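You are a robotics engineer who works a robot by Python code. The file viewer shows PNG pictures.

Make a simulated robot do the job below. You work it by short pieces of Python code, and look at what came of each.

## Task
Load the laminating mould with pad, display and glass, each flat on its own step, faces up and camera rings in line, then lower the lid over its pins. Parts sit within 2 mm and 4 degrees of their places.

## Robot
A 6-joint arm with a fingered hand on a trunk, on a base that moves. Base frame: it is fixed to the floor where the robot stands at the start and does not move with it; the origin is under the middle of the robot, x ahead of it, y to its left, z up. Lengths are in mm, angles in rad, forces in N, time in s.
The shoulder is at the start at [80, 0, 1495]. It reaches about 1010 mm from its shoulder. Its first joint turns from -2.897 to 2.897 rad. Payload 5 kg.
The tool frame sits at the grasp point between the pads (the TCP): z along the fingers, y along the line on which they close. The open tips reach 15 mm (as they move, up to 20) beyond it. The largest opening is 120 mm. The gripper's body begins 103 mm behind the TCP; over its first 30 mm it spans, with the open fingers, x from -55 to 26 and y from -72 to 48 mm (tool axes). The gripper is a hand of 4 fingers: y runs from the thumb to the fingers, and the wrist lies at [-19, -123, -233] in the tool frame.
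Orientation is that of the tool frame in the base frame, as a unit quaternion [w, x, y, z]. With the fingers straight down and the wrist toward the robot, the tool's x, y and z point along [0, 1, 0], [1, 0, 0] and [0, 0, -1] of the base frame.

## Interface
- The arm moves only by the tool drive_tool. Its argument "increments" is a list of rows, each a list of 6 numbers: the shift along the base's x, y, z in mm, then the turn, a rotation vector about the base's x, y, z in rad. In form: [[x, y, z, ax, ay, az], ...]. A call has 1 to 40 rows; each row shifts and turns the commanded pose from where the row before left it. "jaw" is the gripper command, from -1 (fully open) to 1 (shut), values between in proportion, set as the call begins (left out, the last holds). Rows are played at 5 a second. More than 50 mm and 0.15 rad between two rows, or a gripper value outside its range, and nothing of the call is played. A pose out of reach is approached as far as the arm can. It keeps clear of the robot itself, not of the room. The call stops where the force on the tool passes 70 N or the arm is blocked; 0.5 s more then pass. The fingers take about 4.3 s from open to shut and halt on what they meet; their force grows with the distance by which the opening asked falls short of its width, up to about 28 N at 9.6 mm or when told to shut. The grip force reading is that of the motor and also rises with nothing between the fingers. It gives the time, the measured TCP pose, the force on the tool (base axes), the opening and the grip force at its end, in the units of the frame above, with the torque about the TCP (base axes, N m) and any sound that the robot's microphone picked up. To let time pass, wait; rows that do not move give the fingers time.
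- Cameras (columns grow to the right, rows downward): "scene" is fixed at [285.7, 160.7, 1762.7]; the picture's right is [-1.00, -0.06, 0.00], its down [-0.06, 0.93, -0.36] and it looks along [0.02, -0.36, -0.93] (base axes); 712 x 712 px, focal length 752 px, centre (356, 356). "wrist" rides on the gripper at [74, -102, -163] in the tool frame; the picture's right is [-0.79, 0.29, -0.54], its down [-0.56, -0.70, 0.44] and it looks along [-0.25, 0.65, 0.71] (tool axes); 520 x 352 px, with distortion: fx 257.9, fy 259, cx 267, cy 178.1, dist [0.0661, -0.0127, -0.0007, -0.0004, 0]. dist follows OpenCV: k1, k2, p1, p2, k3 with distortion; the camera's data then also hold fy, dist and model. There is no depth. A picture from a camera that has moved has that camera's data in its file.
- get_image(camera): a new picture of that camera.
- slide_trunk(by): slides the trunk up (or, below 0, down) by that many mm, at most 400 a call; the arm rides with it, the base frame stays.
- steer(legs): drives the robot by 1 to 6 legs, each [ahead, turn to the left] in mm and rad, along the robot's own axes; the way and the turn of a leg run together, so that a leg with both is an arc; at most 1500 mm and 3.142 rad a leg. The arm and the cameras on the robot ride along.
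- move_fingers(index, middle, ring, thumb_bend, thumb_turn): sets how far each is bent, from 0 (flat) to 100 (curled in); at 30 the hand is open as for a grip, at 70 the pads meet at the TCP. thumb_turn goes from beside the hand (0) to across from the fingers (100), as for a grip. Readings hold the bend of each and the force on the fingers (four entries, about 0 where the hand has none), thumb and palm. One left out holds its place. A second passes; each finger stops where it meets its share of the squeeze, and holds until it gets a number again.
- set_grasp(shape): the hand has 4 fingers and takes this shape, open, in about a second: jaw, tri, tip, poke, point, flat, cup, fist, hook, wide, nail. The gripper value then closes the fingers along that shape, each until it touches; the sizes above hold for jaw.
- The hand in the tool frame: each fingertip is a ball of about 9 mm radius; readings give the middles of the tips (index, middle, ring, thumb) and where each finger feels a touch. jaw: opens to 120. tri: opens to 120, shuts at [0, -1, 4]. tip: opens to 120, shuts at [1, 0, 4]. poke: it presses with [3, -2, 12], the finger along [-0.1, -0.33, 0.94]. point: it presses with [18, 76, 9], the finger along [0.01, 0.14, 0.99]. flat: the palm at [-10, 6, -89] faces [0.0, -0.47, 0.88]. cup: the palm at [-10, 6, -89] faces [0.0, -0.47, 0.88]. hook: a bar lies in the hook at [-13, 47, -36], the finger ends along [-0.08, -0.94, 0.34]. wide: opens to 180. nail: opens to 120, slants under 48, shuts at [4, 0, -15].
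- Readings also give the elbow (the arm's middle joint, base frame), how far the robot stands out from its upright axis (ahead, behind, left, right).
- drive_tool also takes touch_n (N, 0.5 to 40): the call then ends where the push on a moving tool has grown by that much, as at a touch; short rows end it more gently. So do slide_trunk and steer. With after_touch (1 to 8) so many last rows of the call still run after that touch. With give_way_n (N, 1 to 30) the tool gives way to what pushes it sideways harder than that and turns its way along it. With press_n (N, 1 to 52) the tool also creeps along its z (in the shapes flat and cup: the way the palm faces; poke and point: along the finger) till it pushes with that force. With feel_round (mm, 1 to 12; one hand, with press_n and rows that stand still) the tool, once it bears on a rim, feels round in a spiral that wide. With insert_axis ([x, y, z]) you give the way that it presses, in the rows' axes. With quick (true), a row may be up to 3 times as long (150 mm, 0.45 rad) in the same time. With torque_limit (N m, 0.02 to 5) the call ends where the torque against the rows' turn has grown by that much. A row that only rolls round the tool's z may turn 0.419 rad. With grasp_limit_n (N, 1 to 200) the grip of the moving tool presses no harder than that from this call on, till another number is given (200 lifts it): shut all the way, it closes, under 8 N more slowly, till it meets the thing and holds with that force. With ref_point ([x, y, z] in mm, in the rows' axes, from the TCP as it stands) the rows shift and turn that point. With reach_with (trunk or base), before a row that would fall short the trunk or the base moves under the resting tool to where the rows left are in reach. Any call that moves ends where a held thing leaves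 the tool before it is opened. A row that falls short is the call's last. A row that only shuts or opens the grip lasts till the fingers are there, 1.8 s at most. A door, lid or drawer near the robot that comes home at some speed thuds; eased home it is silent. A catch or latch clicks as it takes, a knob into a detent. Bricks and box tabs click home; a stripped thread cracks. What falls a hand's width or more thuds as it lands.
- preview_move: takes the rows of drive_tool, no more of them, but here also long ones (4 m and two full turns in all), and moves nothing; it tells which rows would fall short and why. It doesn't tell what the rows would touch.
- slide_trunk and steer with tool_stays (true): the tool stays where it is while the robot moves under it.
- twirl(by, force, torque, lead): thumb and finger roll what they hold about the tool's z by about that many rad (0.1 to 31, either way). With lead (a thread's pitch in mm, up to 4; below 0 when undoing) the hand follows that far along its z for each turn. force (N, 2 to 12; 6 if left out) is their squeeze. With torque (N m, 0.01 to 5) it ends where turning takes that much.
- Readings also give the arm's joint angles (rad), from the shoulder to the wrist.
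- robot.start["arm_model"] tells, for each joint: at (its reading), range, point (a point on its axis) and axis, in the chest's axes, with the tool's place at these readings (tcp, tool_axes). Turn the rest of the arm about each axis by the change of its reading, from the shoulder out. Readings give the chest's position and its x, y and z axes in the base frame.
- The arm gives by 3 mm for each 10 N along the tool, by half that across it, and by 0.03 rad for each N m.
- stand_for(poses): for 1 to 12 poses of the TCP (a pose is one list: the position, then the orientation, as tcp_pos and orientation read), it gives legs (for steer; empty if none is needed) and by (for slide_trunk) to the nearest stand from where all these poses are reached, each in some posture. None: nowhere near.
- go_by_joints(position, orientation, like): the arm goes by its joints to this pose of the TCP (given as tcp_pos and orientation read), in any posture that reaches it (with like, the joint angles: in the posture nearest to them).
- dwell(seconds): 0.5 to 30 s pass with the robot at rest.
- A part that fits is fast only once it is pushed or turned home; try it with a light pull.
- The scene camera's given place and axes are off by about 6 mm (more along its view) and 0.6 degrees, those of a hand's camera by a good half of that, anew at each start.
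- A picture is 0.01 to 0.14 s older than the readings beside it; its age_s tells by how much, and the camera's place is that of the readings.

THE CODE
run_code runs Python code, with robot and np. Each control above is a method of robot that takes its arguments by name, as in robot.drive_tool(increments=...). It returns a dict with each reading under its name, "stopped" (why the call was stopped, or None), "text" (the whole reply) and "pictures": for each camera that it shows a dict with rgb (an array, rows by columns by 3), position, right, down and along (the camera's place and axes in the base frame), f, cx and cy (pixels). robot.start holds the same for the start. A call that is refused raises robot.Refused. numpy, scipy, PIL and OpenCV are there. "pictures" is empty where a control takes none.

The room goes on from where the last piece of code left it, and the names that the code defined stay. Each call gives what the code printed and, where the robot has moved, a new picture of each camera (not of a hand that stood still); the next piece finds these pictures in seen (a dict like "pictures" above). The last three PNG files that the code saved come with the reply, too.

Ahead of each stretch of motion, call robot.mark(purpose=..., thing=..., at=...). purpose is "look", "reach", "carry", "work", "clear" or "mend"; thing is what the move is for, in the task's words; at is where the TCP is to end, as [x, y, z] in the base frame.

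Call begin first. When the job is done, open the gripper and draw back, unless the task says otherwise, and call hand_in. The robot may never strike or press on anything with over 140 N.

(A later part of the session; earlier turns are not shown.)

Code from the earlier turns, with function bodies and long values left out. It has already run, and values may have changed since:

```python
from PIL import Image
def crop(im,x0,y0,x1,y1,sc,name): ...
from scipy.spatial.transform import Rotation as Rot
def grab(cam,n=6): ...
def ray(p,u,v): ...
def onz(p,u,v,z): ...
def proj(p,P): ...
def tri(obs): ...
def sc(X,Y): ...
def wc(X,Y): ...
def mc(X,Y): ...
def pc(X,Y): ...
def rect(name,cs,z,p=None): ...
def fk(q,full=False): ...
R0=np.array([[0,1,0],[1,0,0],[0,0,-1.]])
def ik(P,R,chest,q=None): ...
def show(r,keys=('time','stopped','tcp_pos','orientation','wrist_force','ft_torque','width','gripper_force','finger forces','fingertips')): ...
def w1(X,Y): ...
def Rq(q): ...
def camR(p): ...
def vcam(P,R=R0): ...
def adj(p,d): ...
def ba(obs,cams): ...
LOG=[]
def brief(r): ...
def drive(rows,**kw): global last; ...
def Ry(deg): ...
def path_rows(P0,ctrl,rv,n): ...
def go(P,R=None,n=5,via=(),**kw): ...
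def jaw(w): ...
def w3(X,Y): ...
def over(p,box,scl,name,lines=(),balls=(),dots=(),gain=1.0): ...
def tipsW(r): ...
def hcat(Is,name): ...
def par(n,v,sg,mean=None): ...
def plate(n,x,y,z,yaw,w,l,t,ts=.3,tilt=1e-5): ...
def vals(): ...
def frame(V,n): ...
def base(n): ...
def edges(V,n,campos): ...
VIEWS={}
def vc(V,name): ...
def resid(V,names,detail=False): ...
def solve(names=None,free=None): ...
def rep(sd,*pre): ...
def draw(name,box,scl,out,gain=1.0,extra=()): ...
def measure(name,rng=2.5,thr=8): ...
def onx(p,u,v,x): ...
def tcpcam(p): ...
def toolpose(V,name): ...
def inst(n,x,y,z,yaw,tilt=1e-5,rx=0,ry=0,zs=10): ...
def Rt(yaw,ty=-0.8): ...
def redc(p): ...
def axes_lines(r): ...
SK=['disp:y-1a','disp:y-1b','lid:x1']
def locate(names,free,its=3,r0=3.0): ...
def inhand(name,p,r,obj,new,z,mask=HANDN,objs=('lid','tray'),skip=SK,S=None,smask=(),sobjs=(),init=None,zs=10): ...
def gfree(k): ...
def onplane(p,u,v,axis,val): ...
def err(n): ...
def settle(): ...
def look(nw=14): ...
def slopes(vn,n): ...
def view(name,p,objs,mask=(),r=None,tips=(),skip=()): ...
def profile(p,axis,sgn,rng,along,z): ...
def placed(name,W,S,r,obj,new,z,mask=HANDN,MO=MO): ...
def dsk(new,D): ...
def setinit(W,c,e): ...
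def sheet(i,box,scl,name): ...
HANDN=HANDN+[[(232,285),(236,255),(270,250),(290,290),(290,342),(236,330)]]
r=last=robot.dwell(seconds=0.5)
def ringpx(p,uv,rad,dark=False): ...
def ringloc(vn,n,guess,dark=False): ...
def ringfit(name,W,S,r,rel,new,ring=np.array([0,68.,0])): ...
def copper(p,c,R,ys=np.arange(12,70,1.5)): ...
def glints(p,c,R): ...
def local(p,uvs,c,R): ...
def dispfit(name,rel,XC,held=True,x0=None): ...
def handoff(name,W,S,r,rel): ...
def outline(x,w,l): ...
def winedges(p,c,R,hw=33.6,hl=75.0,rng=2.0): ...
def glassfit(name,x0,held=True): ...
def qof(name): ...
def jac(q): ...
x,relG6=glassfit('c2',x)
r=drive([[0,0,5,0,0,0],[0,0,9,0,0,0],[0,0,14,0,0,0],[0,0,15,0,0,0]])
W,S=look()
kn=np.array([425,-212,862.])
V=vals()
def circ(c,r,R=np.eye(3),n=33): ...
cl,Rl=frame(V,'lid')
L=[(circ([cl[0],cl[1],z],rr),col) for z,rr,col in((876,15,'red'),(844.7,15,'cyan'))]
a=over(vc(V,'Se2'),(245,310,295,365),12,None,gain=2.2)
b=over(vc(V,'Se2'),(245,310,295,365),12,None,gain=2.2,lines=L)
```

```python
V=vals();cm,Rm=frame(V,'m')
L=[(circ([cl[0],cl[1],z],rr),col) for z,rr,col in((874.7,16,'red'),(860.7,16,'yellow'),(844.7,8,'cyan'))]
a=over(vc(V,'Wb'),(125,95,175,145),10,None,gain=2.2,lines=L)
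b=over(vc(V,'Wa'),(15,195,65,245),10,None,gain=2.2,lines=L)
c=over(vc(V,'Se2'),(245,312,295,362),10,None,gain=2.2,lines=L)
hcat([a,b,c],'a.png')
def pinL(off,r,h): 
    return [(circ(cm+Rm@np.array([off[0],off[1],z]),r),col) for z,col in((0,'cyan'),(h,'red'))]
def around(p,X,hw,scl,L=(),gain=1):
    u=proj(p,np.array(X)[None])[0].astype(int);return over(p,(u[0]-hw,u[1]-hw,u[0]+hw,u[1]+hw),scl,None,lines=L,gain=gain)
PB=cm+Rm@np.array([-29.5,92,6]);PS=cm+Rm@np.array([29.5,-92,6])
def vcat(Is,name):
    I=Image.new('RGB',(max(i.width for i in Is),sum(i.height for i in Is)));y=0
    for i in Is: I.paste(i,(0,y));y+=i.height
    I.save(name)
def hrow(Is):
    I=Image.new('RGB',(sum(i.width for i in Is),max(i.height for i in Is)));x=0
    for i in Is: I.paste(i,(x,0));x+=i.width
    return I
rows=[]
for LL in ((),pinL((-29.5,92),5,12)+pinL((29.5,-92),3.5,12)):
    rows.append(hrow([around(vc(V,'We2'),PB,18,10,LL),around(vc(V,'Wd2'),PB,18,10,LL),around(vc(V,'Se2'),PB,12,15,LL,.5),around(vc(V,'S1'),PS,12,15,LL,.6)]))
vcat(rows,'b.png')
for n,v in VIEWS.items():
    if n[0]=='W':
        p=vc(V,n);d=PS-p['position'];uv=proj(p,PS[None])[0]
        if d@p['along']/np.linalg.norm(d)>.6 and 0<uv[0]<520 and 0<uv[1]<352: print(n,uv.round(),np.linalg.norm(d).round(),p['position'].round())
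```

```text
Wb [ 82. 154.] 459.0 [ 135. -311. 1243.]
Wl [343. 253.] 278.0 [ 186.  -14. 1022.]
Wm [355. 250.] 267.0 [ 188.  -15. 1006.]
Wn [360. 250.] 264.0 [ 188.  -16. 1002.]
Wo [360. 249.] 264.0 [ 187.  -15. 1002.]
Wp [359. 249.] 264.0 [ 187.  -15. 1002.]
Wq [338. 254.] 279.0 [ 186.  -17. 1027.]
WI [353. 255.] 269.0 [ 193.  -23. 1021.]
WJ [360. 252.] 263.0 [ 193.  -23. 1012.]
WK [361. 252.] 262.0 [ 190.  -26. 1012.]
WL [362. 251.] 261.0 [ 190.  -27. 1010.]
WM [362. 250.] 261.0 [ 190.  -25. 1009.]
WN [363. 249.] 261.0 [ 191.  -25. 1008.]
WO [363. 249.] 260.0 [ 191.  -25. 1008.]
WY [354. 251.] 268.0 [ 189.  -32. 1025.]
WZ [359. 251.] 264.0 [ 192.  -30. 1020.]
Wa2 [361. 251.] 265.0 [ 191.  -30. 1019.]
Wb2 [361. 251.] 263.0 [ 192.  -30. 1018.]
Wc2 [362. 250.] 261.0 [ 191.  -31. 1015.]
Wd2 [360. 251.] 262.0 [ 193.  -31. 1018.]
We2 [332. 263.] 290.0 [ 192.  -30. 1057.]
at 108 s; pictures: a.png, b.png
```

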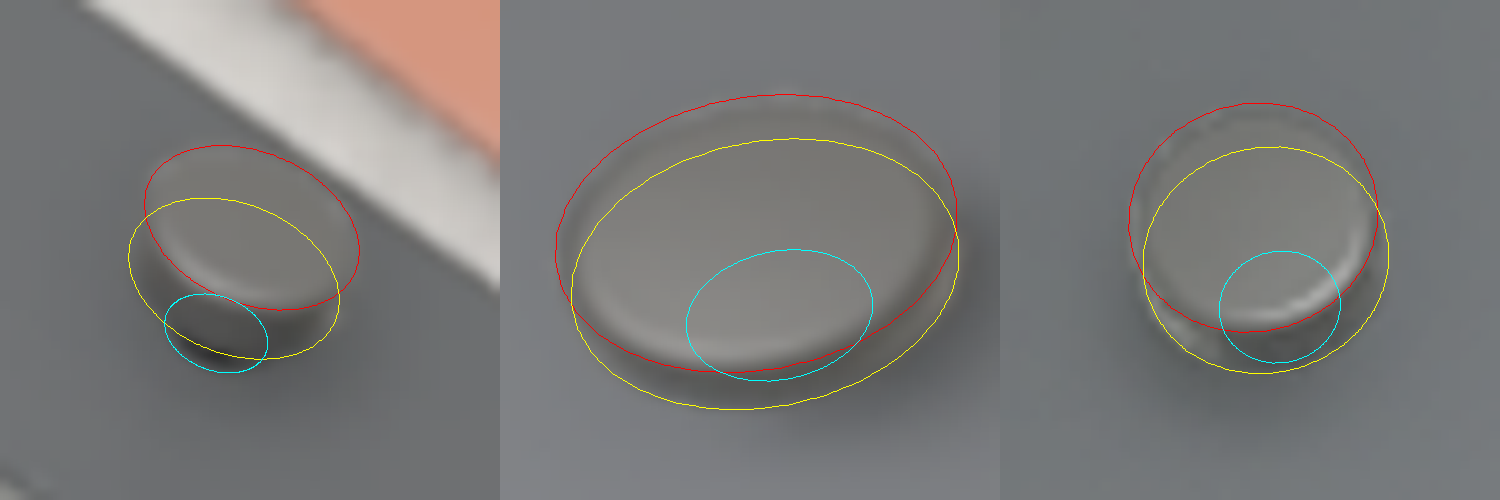

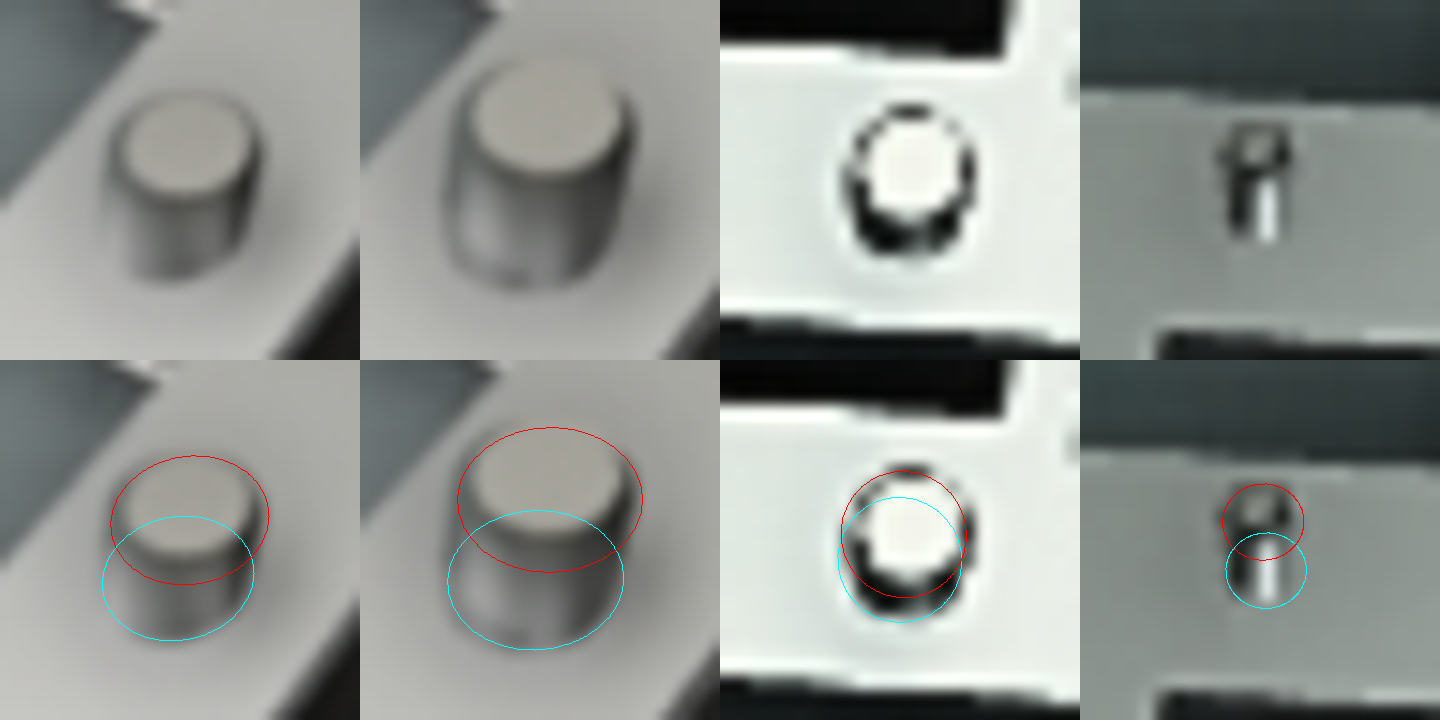

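```python
robot.mark(purpose='reach',thing='lid',at=[425.6,-209,871])
r=robot.set_grasp(shape='tri');last=r;brief(r)
print(r['bend'])
for q in LOG:
    if q.get('shape') in('tip','jaw','tri'): print(q['shape'],q['width'],q['bend'],q['fingertips'][0],q['fingertips'][3],q['finger forces'])
```

```text
t 108.5 stop None tcp [297.9, -86.3, 884.0] rot(deg) [5.43 0.24 0.32] F [-0.7, -0.5, 0.1] T [-0.02, -0.01, 0.02] w 115.6 g 0.0 ff [0.0, 0.0, 0.0, 0.1, 0.1, 0.1] tips [[11.2, 67.3, 5.2], [-11.8, 63.9, 5.0], [-32.8, -8.7, -66.0], [0.6, -69.1, 1.8]]
[31.0, 33.0, 95.0, 22.0, 97.0]
tip 80.3 [42.0, 93.0, 95.0, 43.0, 100.0] [0.3, 50.6, 4.5] [0.7, -52.2, 2.8] [0.0, 0.0, 0.0, 0.0, 0.0, 0.0]
tip 69.4 [46.0, 93.0, 95.0, 47.0, 100.0] [0.3, 44.9, 4.4] [-0.3, -46.6, 3.4] [0.0, 0.0, 0.0, 0.0, 0.0, 0.0]
tip 71.0 [46.0, 93.0, 95.0, 47.0, 100.0] [0.0, 45.0, 4.8] [-0.3, -46.6, 3.4] [1.3, 0.0, 0.0, 0.1, 0.0, 0.1]
tip 73.2 [45.0, 93.0, 95.0, 47.0, 100.0] [-0.2, 46.2, 5.4] [-0.3, -46.6, 3.4] [0.0, 0.0, 0.1, 0.0, 0.0, 0.0]
tip 57.5 [50.0, 98.0, 100.0, 51.0, 100.0] [0.6, 38.3, 3.3] [-0.1, -38.0, 2.2] [5.5, 0.0, 0.0, 0.0, 5.0, 0.1]
tip 38.7 [56.0, 94.0, 96.0, 57.0, 100.0] [0.9, 29.1, 4.9] [0.3, -29.2, 4.3] [0.0, 0.0, 0.0, 0.1, 0.0, 0.1]
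tip 68.0 [47.0, 93.0, 95.0, 47.0, 100.0] [-0.1, 43.2, 4.8] [0.1, -44.1, 4.1] [0.1, 0.0, 0.0, 0.0, 0.1, 0.0]
tip 68.0 [47.0, 93.0, 95.0, 47.0, 100.0] [-0.1, 43.2, 4.8] [0.1, -44.1, 4.1] [0.0, 0.0, 0.1, 0.0, 0.4, 0.0]
tip 58.1 [51.0, 99.0, 100.0, 51.0, 100.0] [0.2, 36.8, 5.0] [-0.3, -39.3, 3.8] [4.6, 0.0, 0.0, 0.0, 5.7, 0.0]
tip 51.5 [55.0, 99.0, 100.0, 54.0, 100.0] [1.0, 32.2, 3.3] [0.1, -33.2, 3.0] [0.0, 0.0, 0.1, 0.0, 0.1, 0.0]
tip 14.6 [64.0, 93.0, 95.0, 66.0, 100.0] [2.0, 17.6, 4.8] [-0.6, -16.1, 3.9] [0.0, 0.0, 0.1, 0.0, 0.0, 0.1]
at 108 s; pictures: scene, wrist
```

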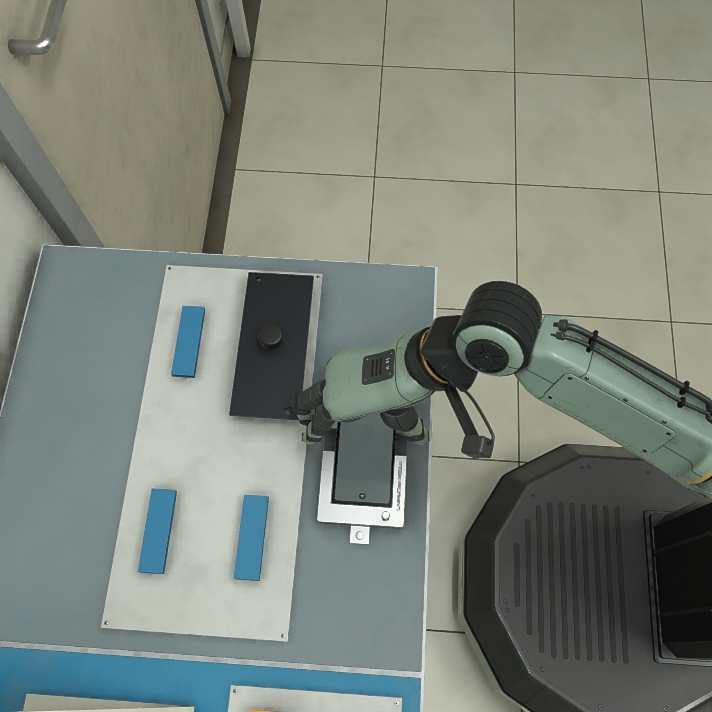

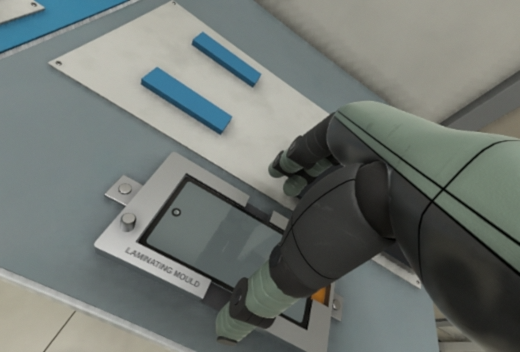

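```python
P0=np.array([297.4,-86.8,883.3]);E=np.array([425.3,-211.9,899.])
rows=path_rows(P0,[[305,-94,915],[415,-202,925],[425.3,-211.9,920],E],np.radians([-5.35,-0.25,-0.15]),9)
rows=np.vstack([rows,[0,0,-12,0,0,0],[0,0,-9,0,0,0],[0,0,-6,0,0,0]])
print((P0+np.cumsum(rows[:,:3],0)).round(1))
print(robot.preview_move(increments=rows.tolist())['text'])
r=drive(rows,jaw=jaw(50));brief(r)
W,S=look()
hcat([Image.fromarray(np.asarray(W['rgb']).astype(np.uint8)).resize((1040,704),Image.BICUBIC)],'w.png')
crop(S['rgb'],200,240,480,560,4,'s.png')
```

```text
[[ 302.6  -91.8  891.8]
 [ 317.3 -106.2  901.6]
 [ 341.6 -129.9  910.1]
 [ 369.9 -157.7  915.6]
 [ 395.3 -182.6  917.4]
 [ 412.8 -199.7  915.5]
 [ 421.8 -208.5  910.7]
 [ 424.8 -211.5  904.6]
 [ 425.3 -211.9  899. ]
 [ 425.3 -211.9  887. ]
 [ 425.3 -211.9  878. ]
 [ 425.3 -211.9  872. ]]
every row is in reach
fingertips at the last pose, as now bent (base frame): [[492.0, -202.0, 868.0], [489.0, -225.0, 868.0], [417.0, -246.0, 938.0], [356.0, -212.0, 870.0]]
t 111.3 stop None tcp [425.7, -214.5, 870.8] rot(deg) [ 0.16  0.   -0.08] F [0.0, -0.2, -0.5] T [-0.02, 0.01, 0.0] w 50.8 g 0.0 ff [0.1, 0.1, 0.0, 0.0, 0.0, 0.0] tips [[10.8, 34.3, 5.1], [-11.0, 34.8, 4.0], [-33.5, -8.3, -65.0], [0.6, -34.5, 3.0]]
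settle 3 (array([ 426.217, -215.196,  871.404]), array([ 0.045,  0.077, -0.126]))
at 111 s; pictures: scene, wrist, w.png, s.png
```

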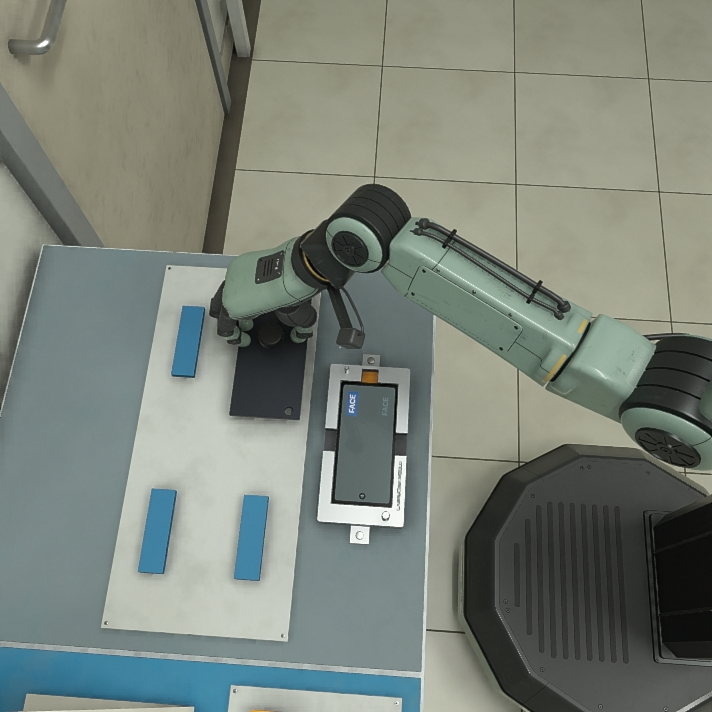

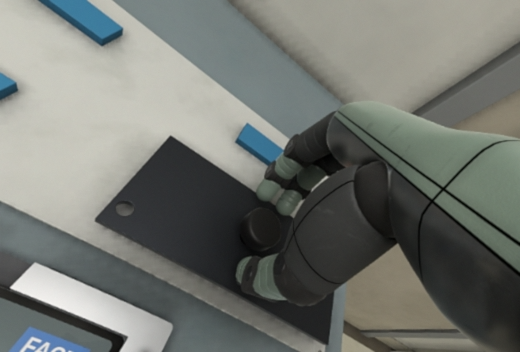

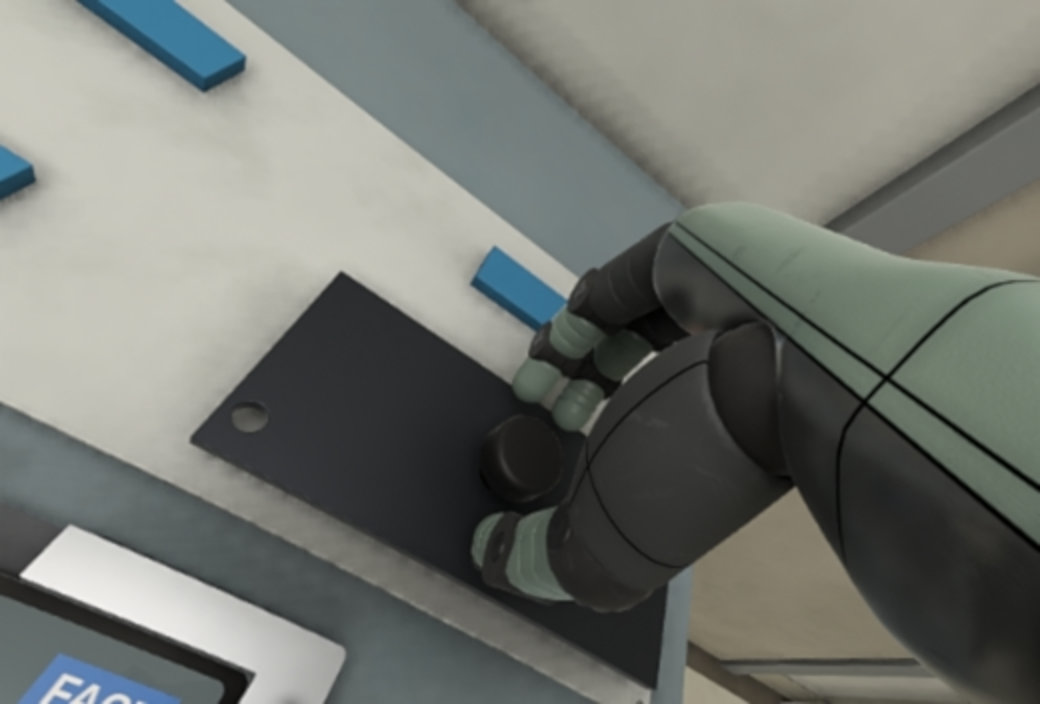

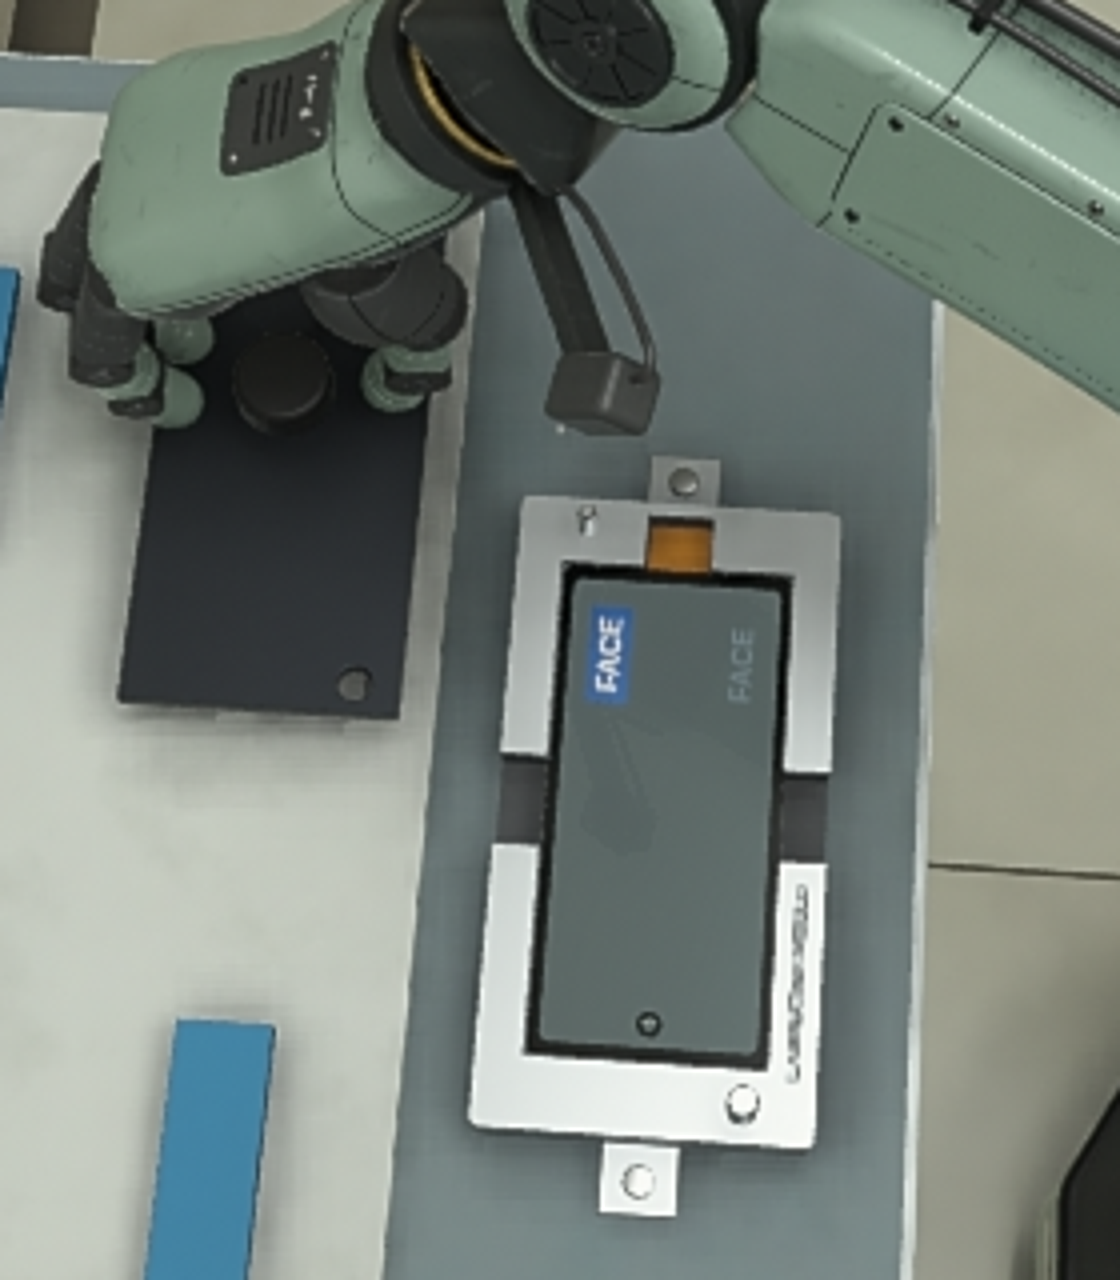

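```python
print(HANDN,SK)
HT=[[(520,150),(440,125),(380,100),(345,96),(295,130),(252,180),(234,222),(232,262),(238,296),(290,312),(330,305),(350,290),(400,250),(450,335),(480,352),(520,352)]]
view('Wf2',W,['lid','tray','m'],mask=HT,r=last,skip=SK+['tray:x1','m:f1','m:f-1']);view('Sf2',S,[])
locate(['Wf2'],[]);V=vals();P,R=toolpose(V,'Wf2');print(P,np.degrees(Rot.from_matrix(R@R0.T).as_rotvec()))
cl,Rl=frame(V,'lid')
L=[(circ([cl[0],cl[1],z],rr),col) for z,rr,col in((874.7,16,'red'),(860.7,16,'yellow'))]+[(circ(cl+Rl@np.array([-29.5,92,0]),5.5),'lime')]
draw('Wf2',(0,100,400,352),3,'a.png',gain=1.6,extra=L)
HB=cl+Rl@np.array([-29.5,92,0]);HS=cl+Rl@np.array([29.5,-92,0])
LL=[(circ(HB,5.6),'lime'),(circ(HB-[0,0,5],5.6),'cyan'),(circ(HS,3.6),'lime'),(circ(HS-[0,0,5],3.6),'cyan')]
rows=[hrow([around(vc(V,'Wf2'),HB,18,10,l,1.8),around(vc(V,'Sf2'),HB,9,20,l,1.8),around(vc(V,'Se2'),HS,9,20,l,1.8),around(vc(V,'Wa'),HS,9,20,l,1.8)]) for l in((),LL)]
vcat(rows,'b.png')
```

```text
[[(232, 285), (236, 258), (262, 255), (276, 266), (294, 260), (294, 215), (300, 205), (335, 95), (520, 95), (520, 352), (400, 352), (400, 275), (345, 322), (280, 334), (236, 322)], [(268, 184), (300, 130), (335, 105), (335, 175), (290, 205), (272, 201)], [(232, 285), (236, 255), (270, 250), (290, 290), (290, 342), (236, 330)]] ['disp:y-1a', 'disp:y-1b', 'lid:x1']
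[ 425.365 -214.834  871.49 ] [ 0.144  0.143 -0.125]
at 111 s; pictures: a.png, b.png
```

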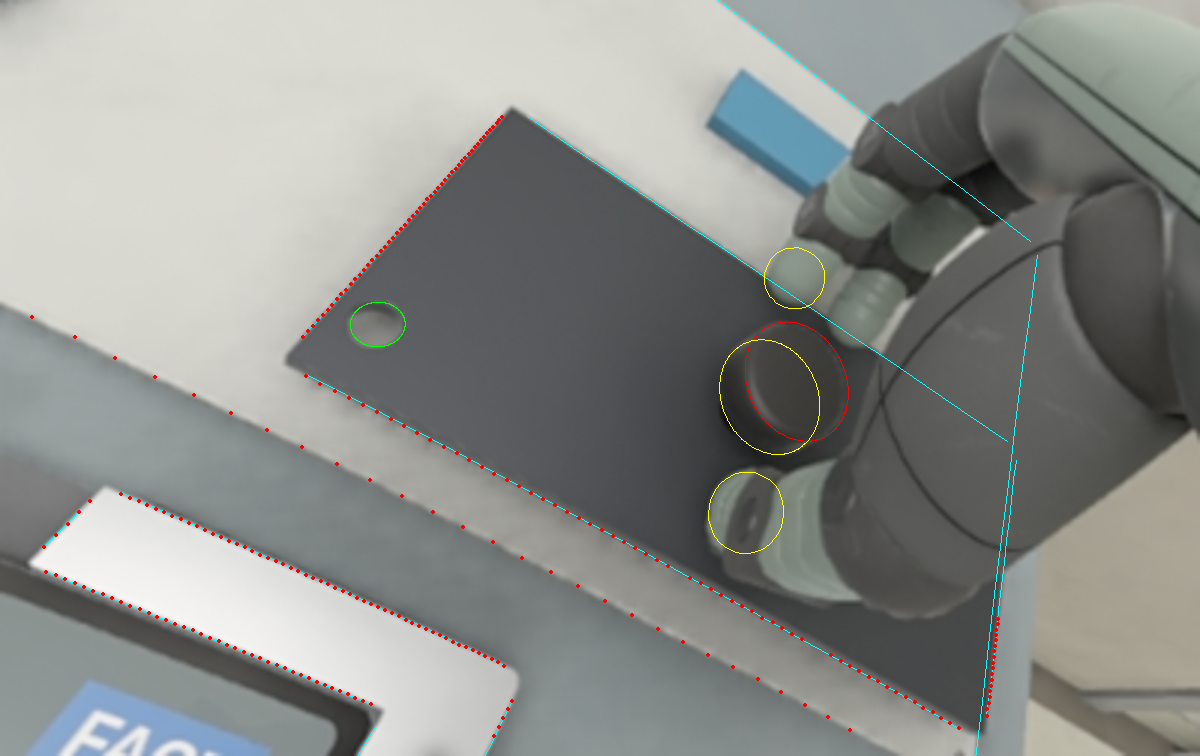

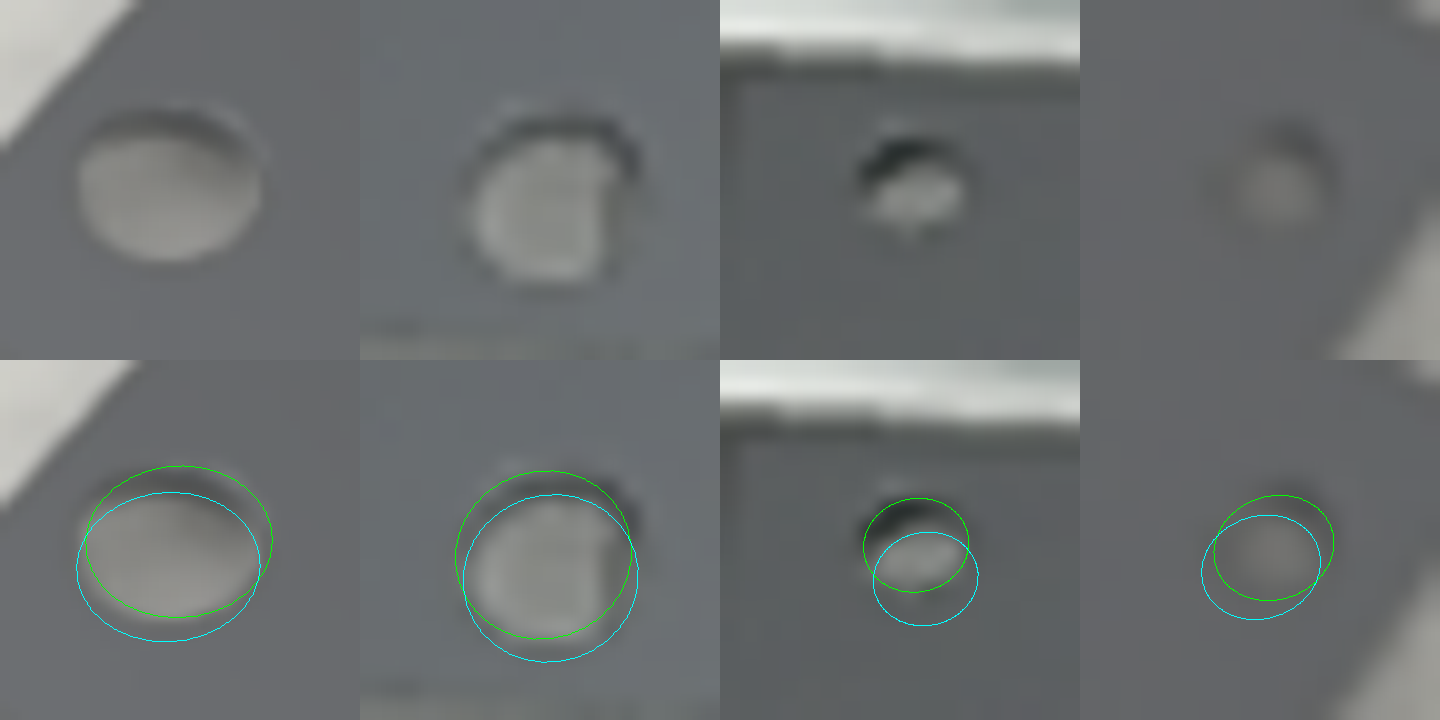

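```python
robot.mark(purpose='reach',thing='lid',at=[425.5,-212,872])
r=drive([[0,2.9,0.4,0,0,0]]+[[0]*6]*7,jaw=1,grasp_limit_n=12);brief(r);print(r['touch'],r.get('mean force'))
W,S=look()
hcat([Image.fromarray(np.asarray(W['rgb']).astype(np.uint8)).resize((1040,704),Image.BICUBIC)],'w.png')
crop(S['rgb'],200,240,400,440,5,'s.png')
```

```text
t 113.3 stop None tcp [425.4, -210.5, 870.5] rot(deg) [ 0.16  0.   -0.16] F [-0.8, -0.2, 0.3] T [0.0, -0.01, 0.03] w 23.2 g 9.3 ff [3.6, 3.4, 0.0, 0.1, 7.1, 0.0] tips [[10.9, 18.5, 4.7], [-11.1, 20.1, 4.1], [-32.9, -7.4, -70.5], [-0.7, -23.2, 2.9]]
[[8.4, 12.0, 5.4], [-9.0, 12.8, 4.6], None, [-1.0, -14.9, 3.6]] [0.26, 0.07, 0.24]
settle 3 (array([ 423.41, -211.15,  871.1 ]), array([ 0.074,  0.115, -0.203]))
at 113 s; pictures: scene, wrist, w.png, s.png
```

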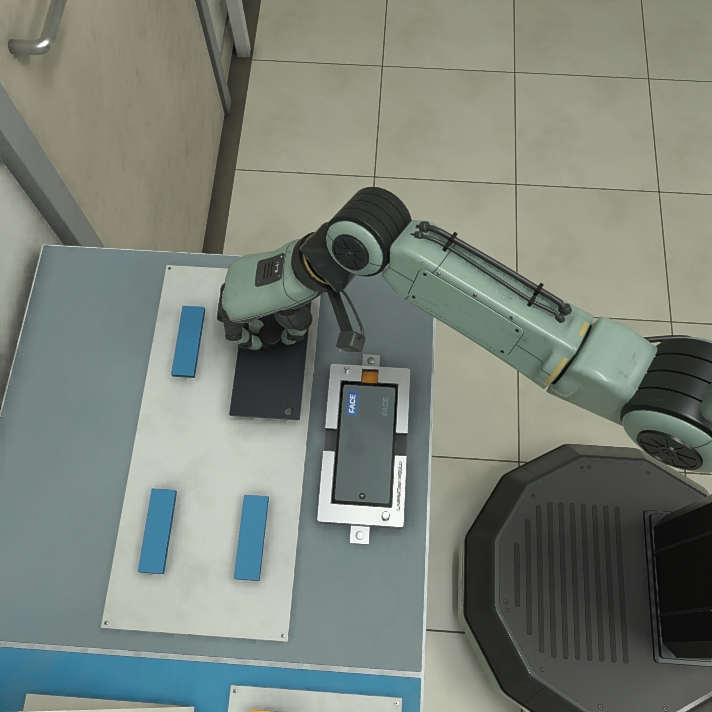

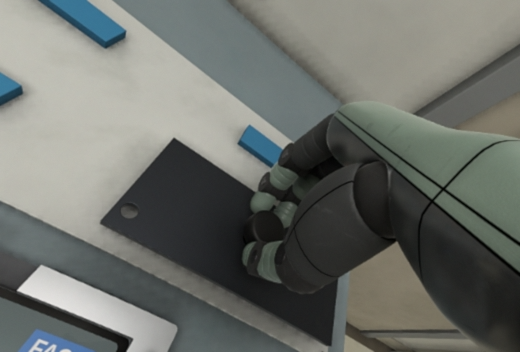

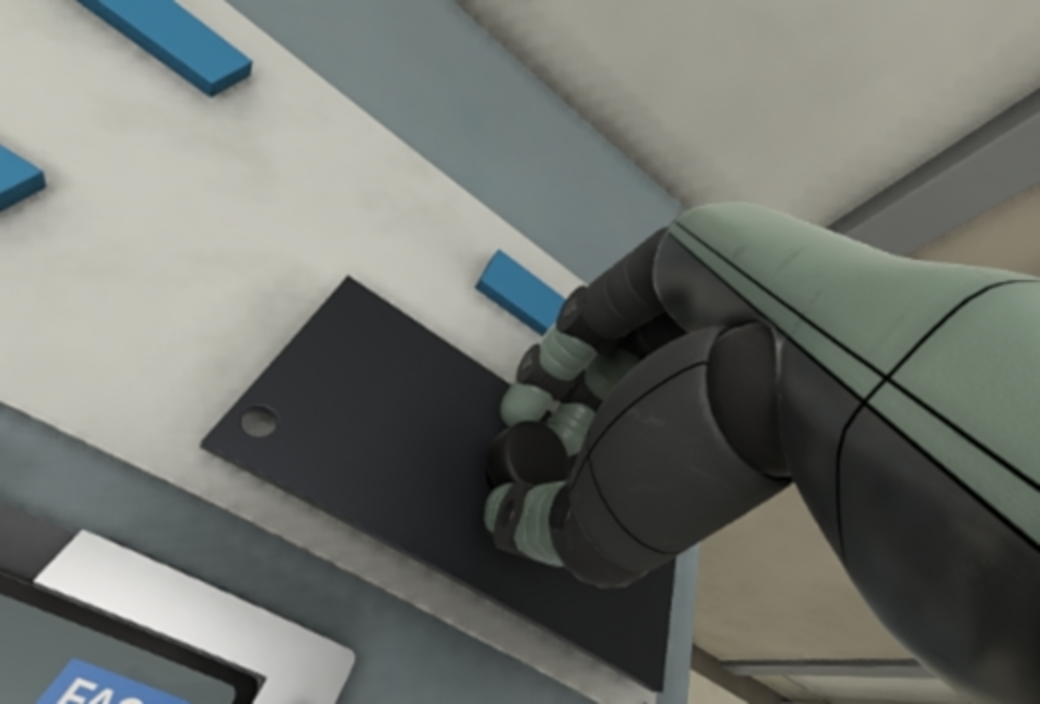

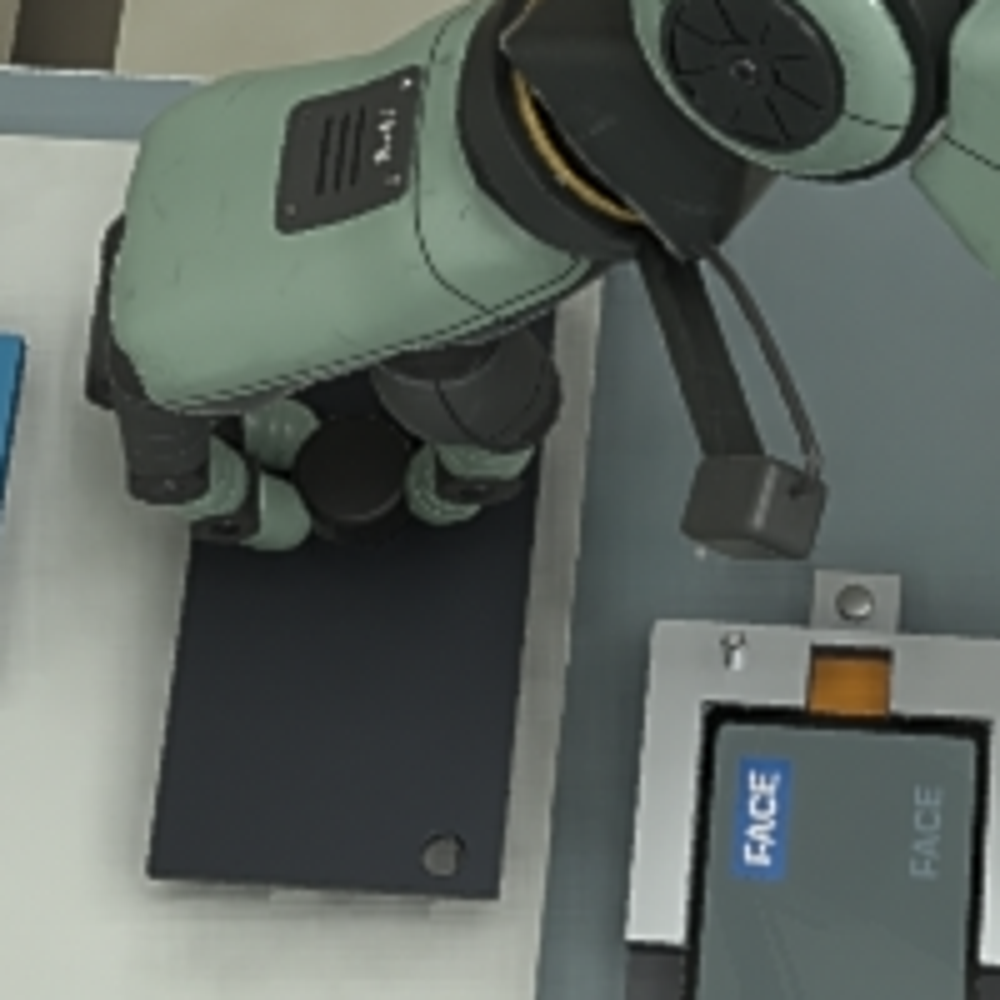

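```python
Wg,Sg,rg=W,S,last
robot.mark(purpose='carry',thing='lid',at=[295,-87,872])
r=drive([[0]*6,[0]*6,[0,0,2,0,0,0],[0,0,4,0,0,0],[0,0,7,0,0,0],[-1,1,9,0,0,0],[-2,2,9,0,0,0]],jaw=1,grasp_limit_n=18);brief(r);print(r['touch'])
W,S=look()
hcat([Image.fromarray(np.asarray(W['rgb']).astype(np.uint8)).resize((1040,704),Image.BICUBIC)],'w.png')
crop(S['rgb'],200,240,400,440,5,'s.png')
```

```text
t 115.2 stop None tcp [421.8, -207.1, 905.0] rot(deg) [ 0.16  0.   -0.16] F [0.2, 0.1, -3.5] T [0.0, 0.02, 0.0] w 21.5 g 18.2 ff [8.7, 9.1, 0.0, 0.1, 16.2, 0.0] tips [[11.4, 17.9, 4.4], [-10.9, 18.8, 3.5], [-33.6, -4.8, -78.7], [0.3, -21.7, 3.2]]
[[7.9, 12.4, 5.4], [-9.0, 13.4, 4.9], None, [-0.9, -15.0, 3.8]]
settle 3 (array([ 422.6  , -207.107,  904.99 ]), array([-0.01 ,  0.069, -0.157]))
at 115 s; pictures: scene, wrist, w.png, s.png
```

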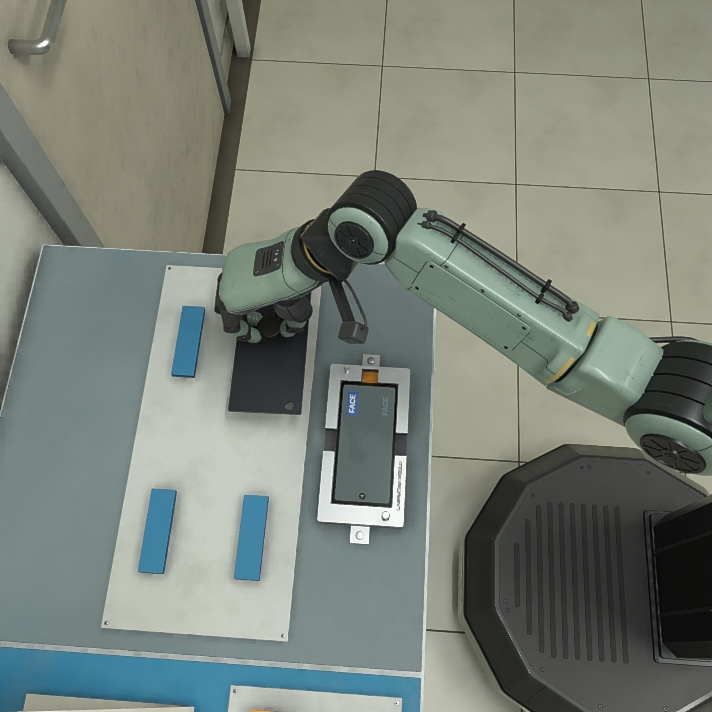

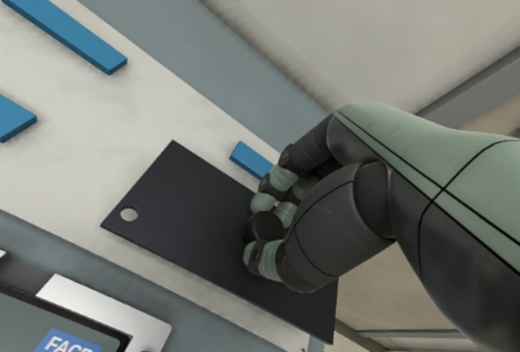

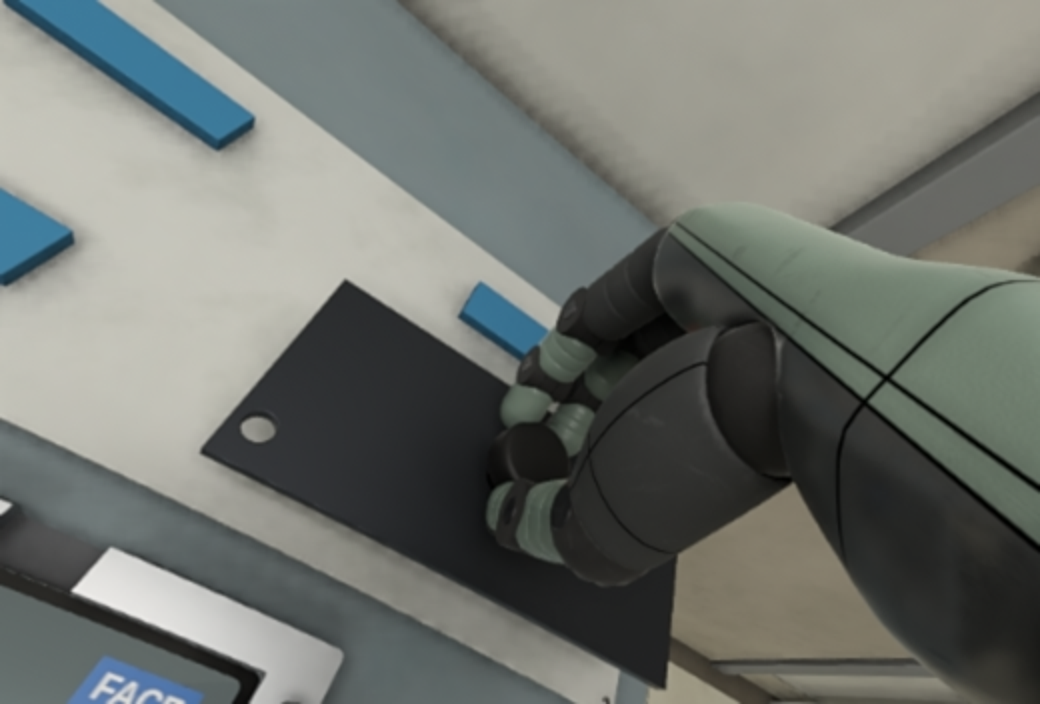

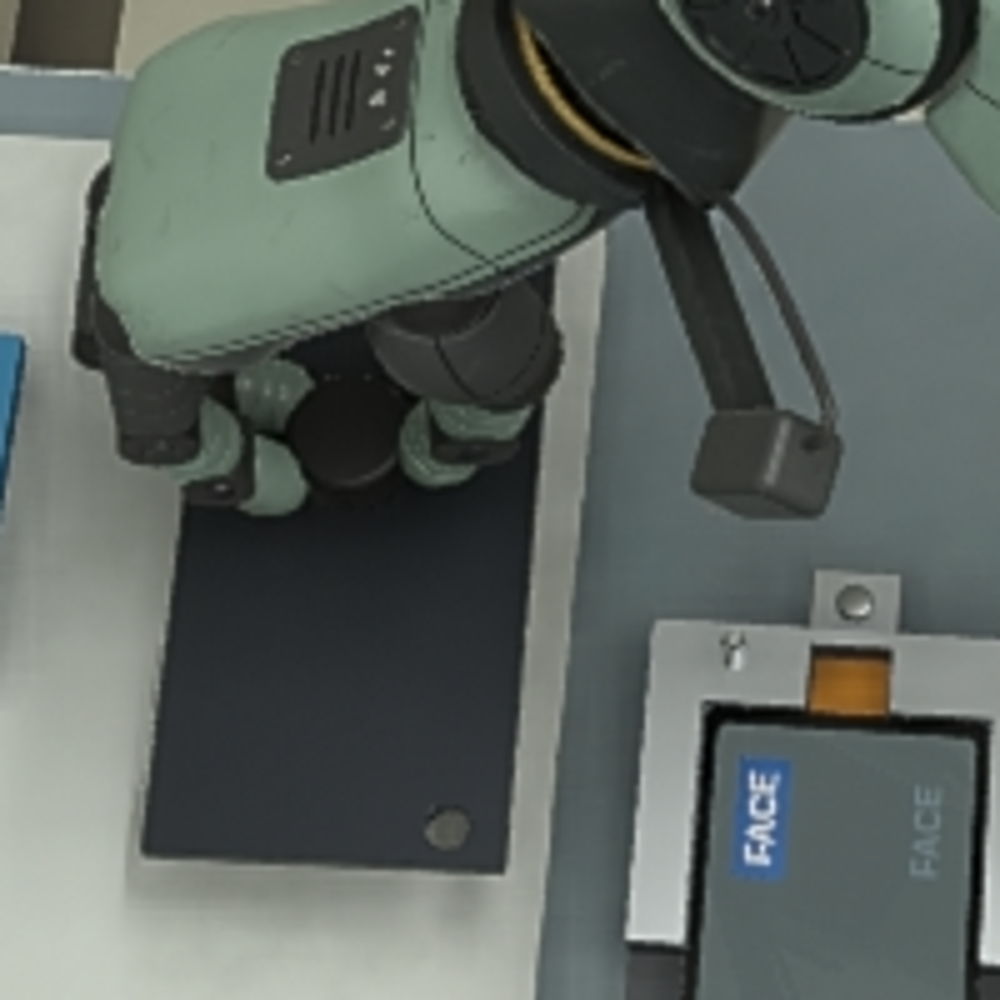

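```python
HT2=[[(520,150),(440,125),(380,100),(345,96),(295,125),(258,165),(244,195),(238,235),(238,268),(255,286),(290,300),(330,292),(345,283),(400,250),(450,335),(480,352),(520,352)]]
SM=[[(205,230),(325,230),(325,292),(318,326),(305,338),(240,350),(205,340)]]
SKK=['tray:x1','m:f1','m:f-1']
rel0=inhand('g2',Wg,rg,'lid','lid_g',-26.5,mask=HT2,objs=('m','tray'),skip=SKK,S=Sg,smask=SM)
relL=inhand('h2',W,last,'lid','lid_h',-27,mask=HT2,objs=('m','tray'),skip=SKK,S=S,smask=SM)
draw('Wh2',(0,100,400,352),3,'a.png',gain=1.6);draw('Sh2',(200,260,340,430),6,'b.png',gain=1.6)
```

```text
lid_g. x=425.55±0.11 y=-212.05±0.10 z=845.19±0.29 yaw=0.20±0.09 rx=-0.14±0.17 ry=-0.35±0.29
tool [ 425.094 -211.518  871.961] [ 0.052  0.074 -0.162] in hand [-0.557  0.489 26.768] [-0.187 -0.426  0.364]
lid_h. x=422.46±0.11 y=-208.63±0.11 z=877.87±0.34 yaw=0.99±0.09 rx=-0.53±0.17 ry=0.23±0.30
tool [ 421.985 -207.452  905.061] [-0.011  0.119 -0.17 ] in hand [-1.168  0.53  27.187] [-0.521  0.107  1.155]
at 115 s; pictures: a.png, b.png
```

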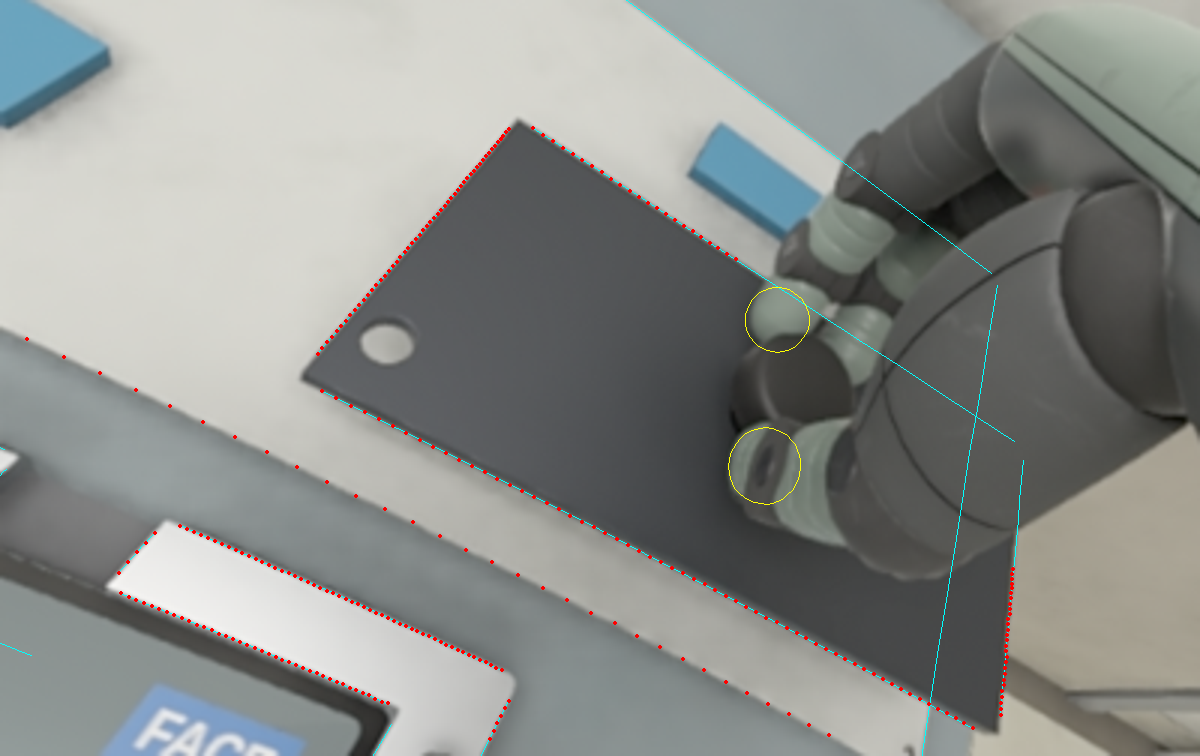

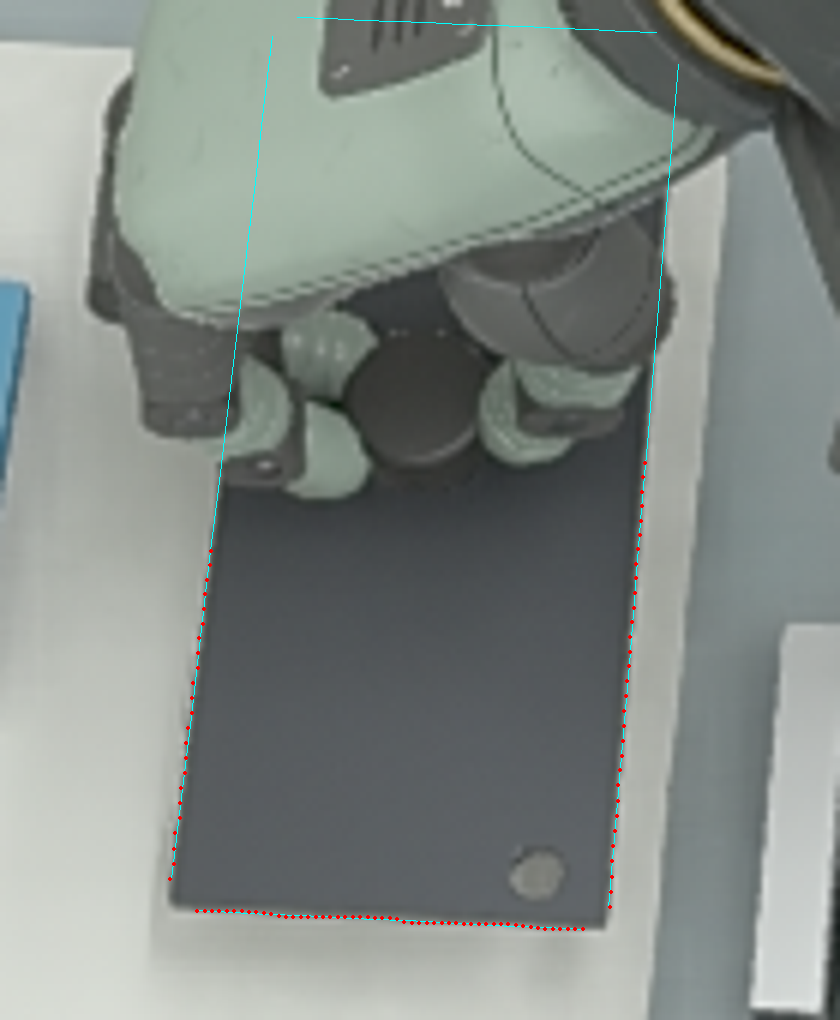

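```python
V=vals();cL,RL=frame(V,'lid_h')
d=np.array([295.1,-87.15,867.0])-cL
P0=np.zeros(3)
rows=path_rows(P0,[[d[0]*.1,d[1]*.1,12],[d[0]*.92,d[1]*.92,12],[d[0],d[1],8],d],np.radians([0.2,-0.4,-0.82]),12)
print((cL+np.cumsum(rows[:,:3],0)).round(1))
r=drive(rows);brief(r);print(r['touch'])
W,S=look()
hcat([Image.fromarray(np.asarray(W['rgb']).astype(np.uint8)).resize((1040,704),Image.BICUBIC)],'w.png')
crop(S['rgb'],270,350,470,550,5,'s.png')
```

```text
[[ 418.5 -204.8  880.2]
 [ 409.6 -196.4  882.7]
 [ 395.2 -182.6  884.9]
 [ 376.3 -164.6  886.5]
 [ 355.5 -144.7  887.1]
 [ 335.5 -125.7  886.7]
 [ 319.  -109.9  885.1]
 [ 307.1  -98.6  882.5]
 [ 300.   -91.8  879. ]
 [ 296.5  -88.5  874.9]
 [ 295.3  -87.3  870.7]
 [ 295.1  -87.2  867. ]]
t 118.1 stop None tcp [294.7, -87.4, 893.6] rot(deg) [ 0.32 -0.32 -0.81] F [0.3, 0.2, -2.8] T [0.01, 0.02, 0.0] w 21.5 g 17.9 ff [8.6, 9.1, 0.1, 0.0, 16.2, 0.1] tips [[11.4, 17.9, 4.4], [-10.9, 18.8, 3.5], [-33.6, -4.8, -78.7], [0.3, -21.7, 3.2]]
[[7.5, 13.3, 4.9], [-9.7, 13.2, 5.4], None, [-1.3, -14.9, 4.1]]
settle 3 (array([295.426, -87.951, 894.113]), array([ 0.409, -0.36 , -0.851]))
at 118 s; pictures: scene, wrist, w.png, s.png
```

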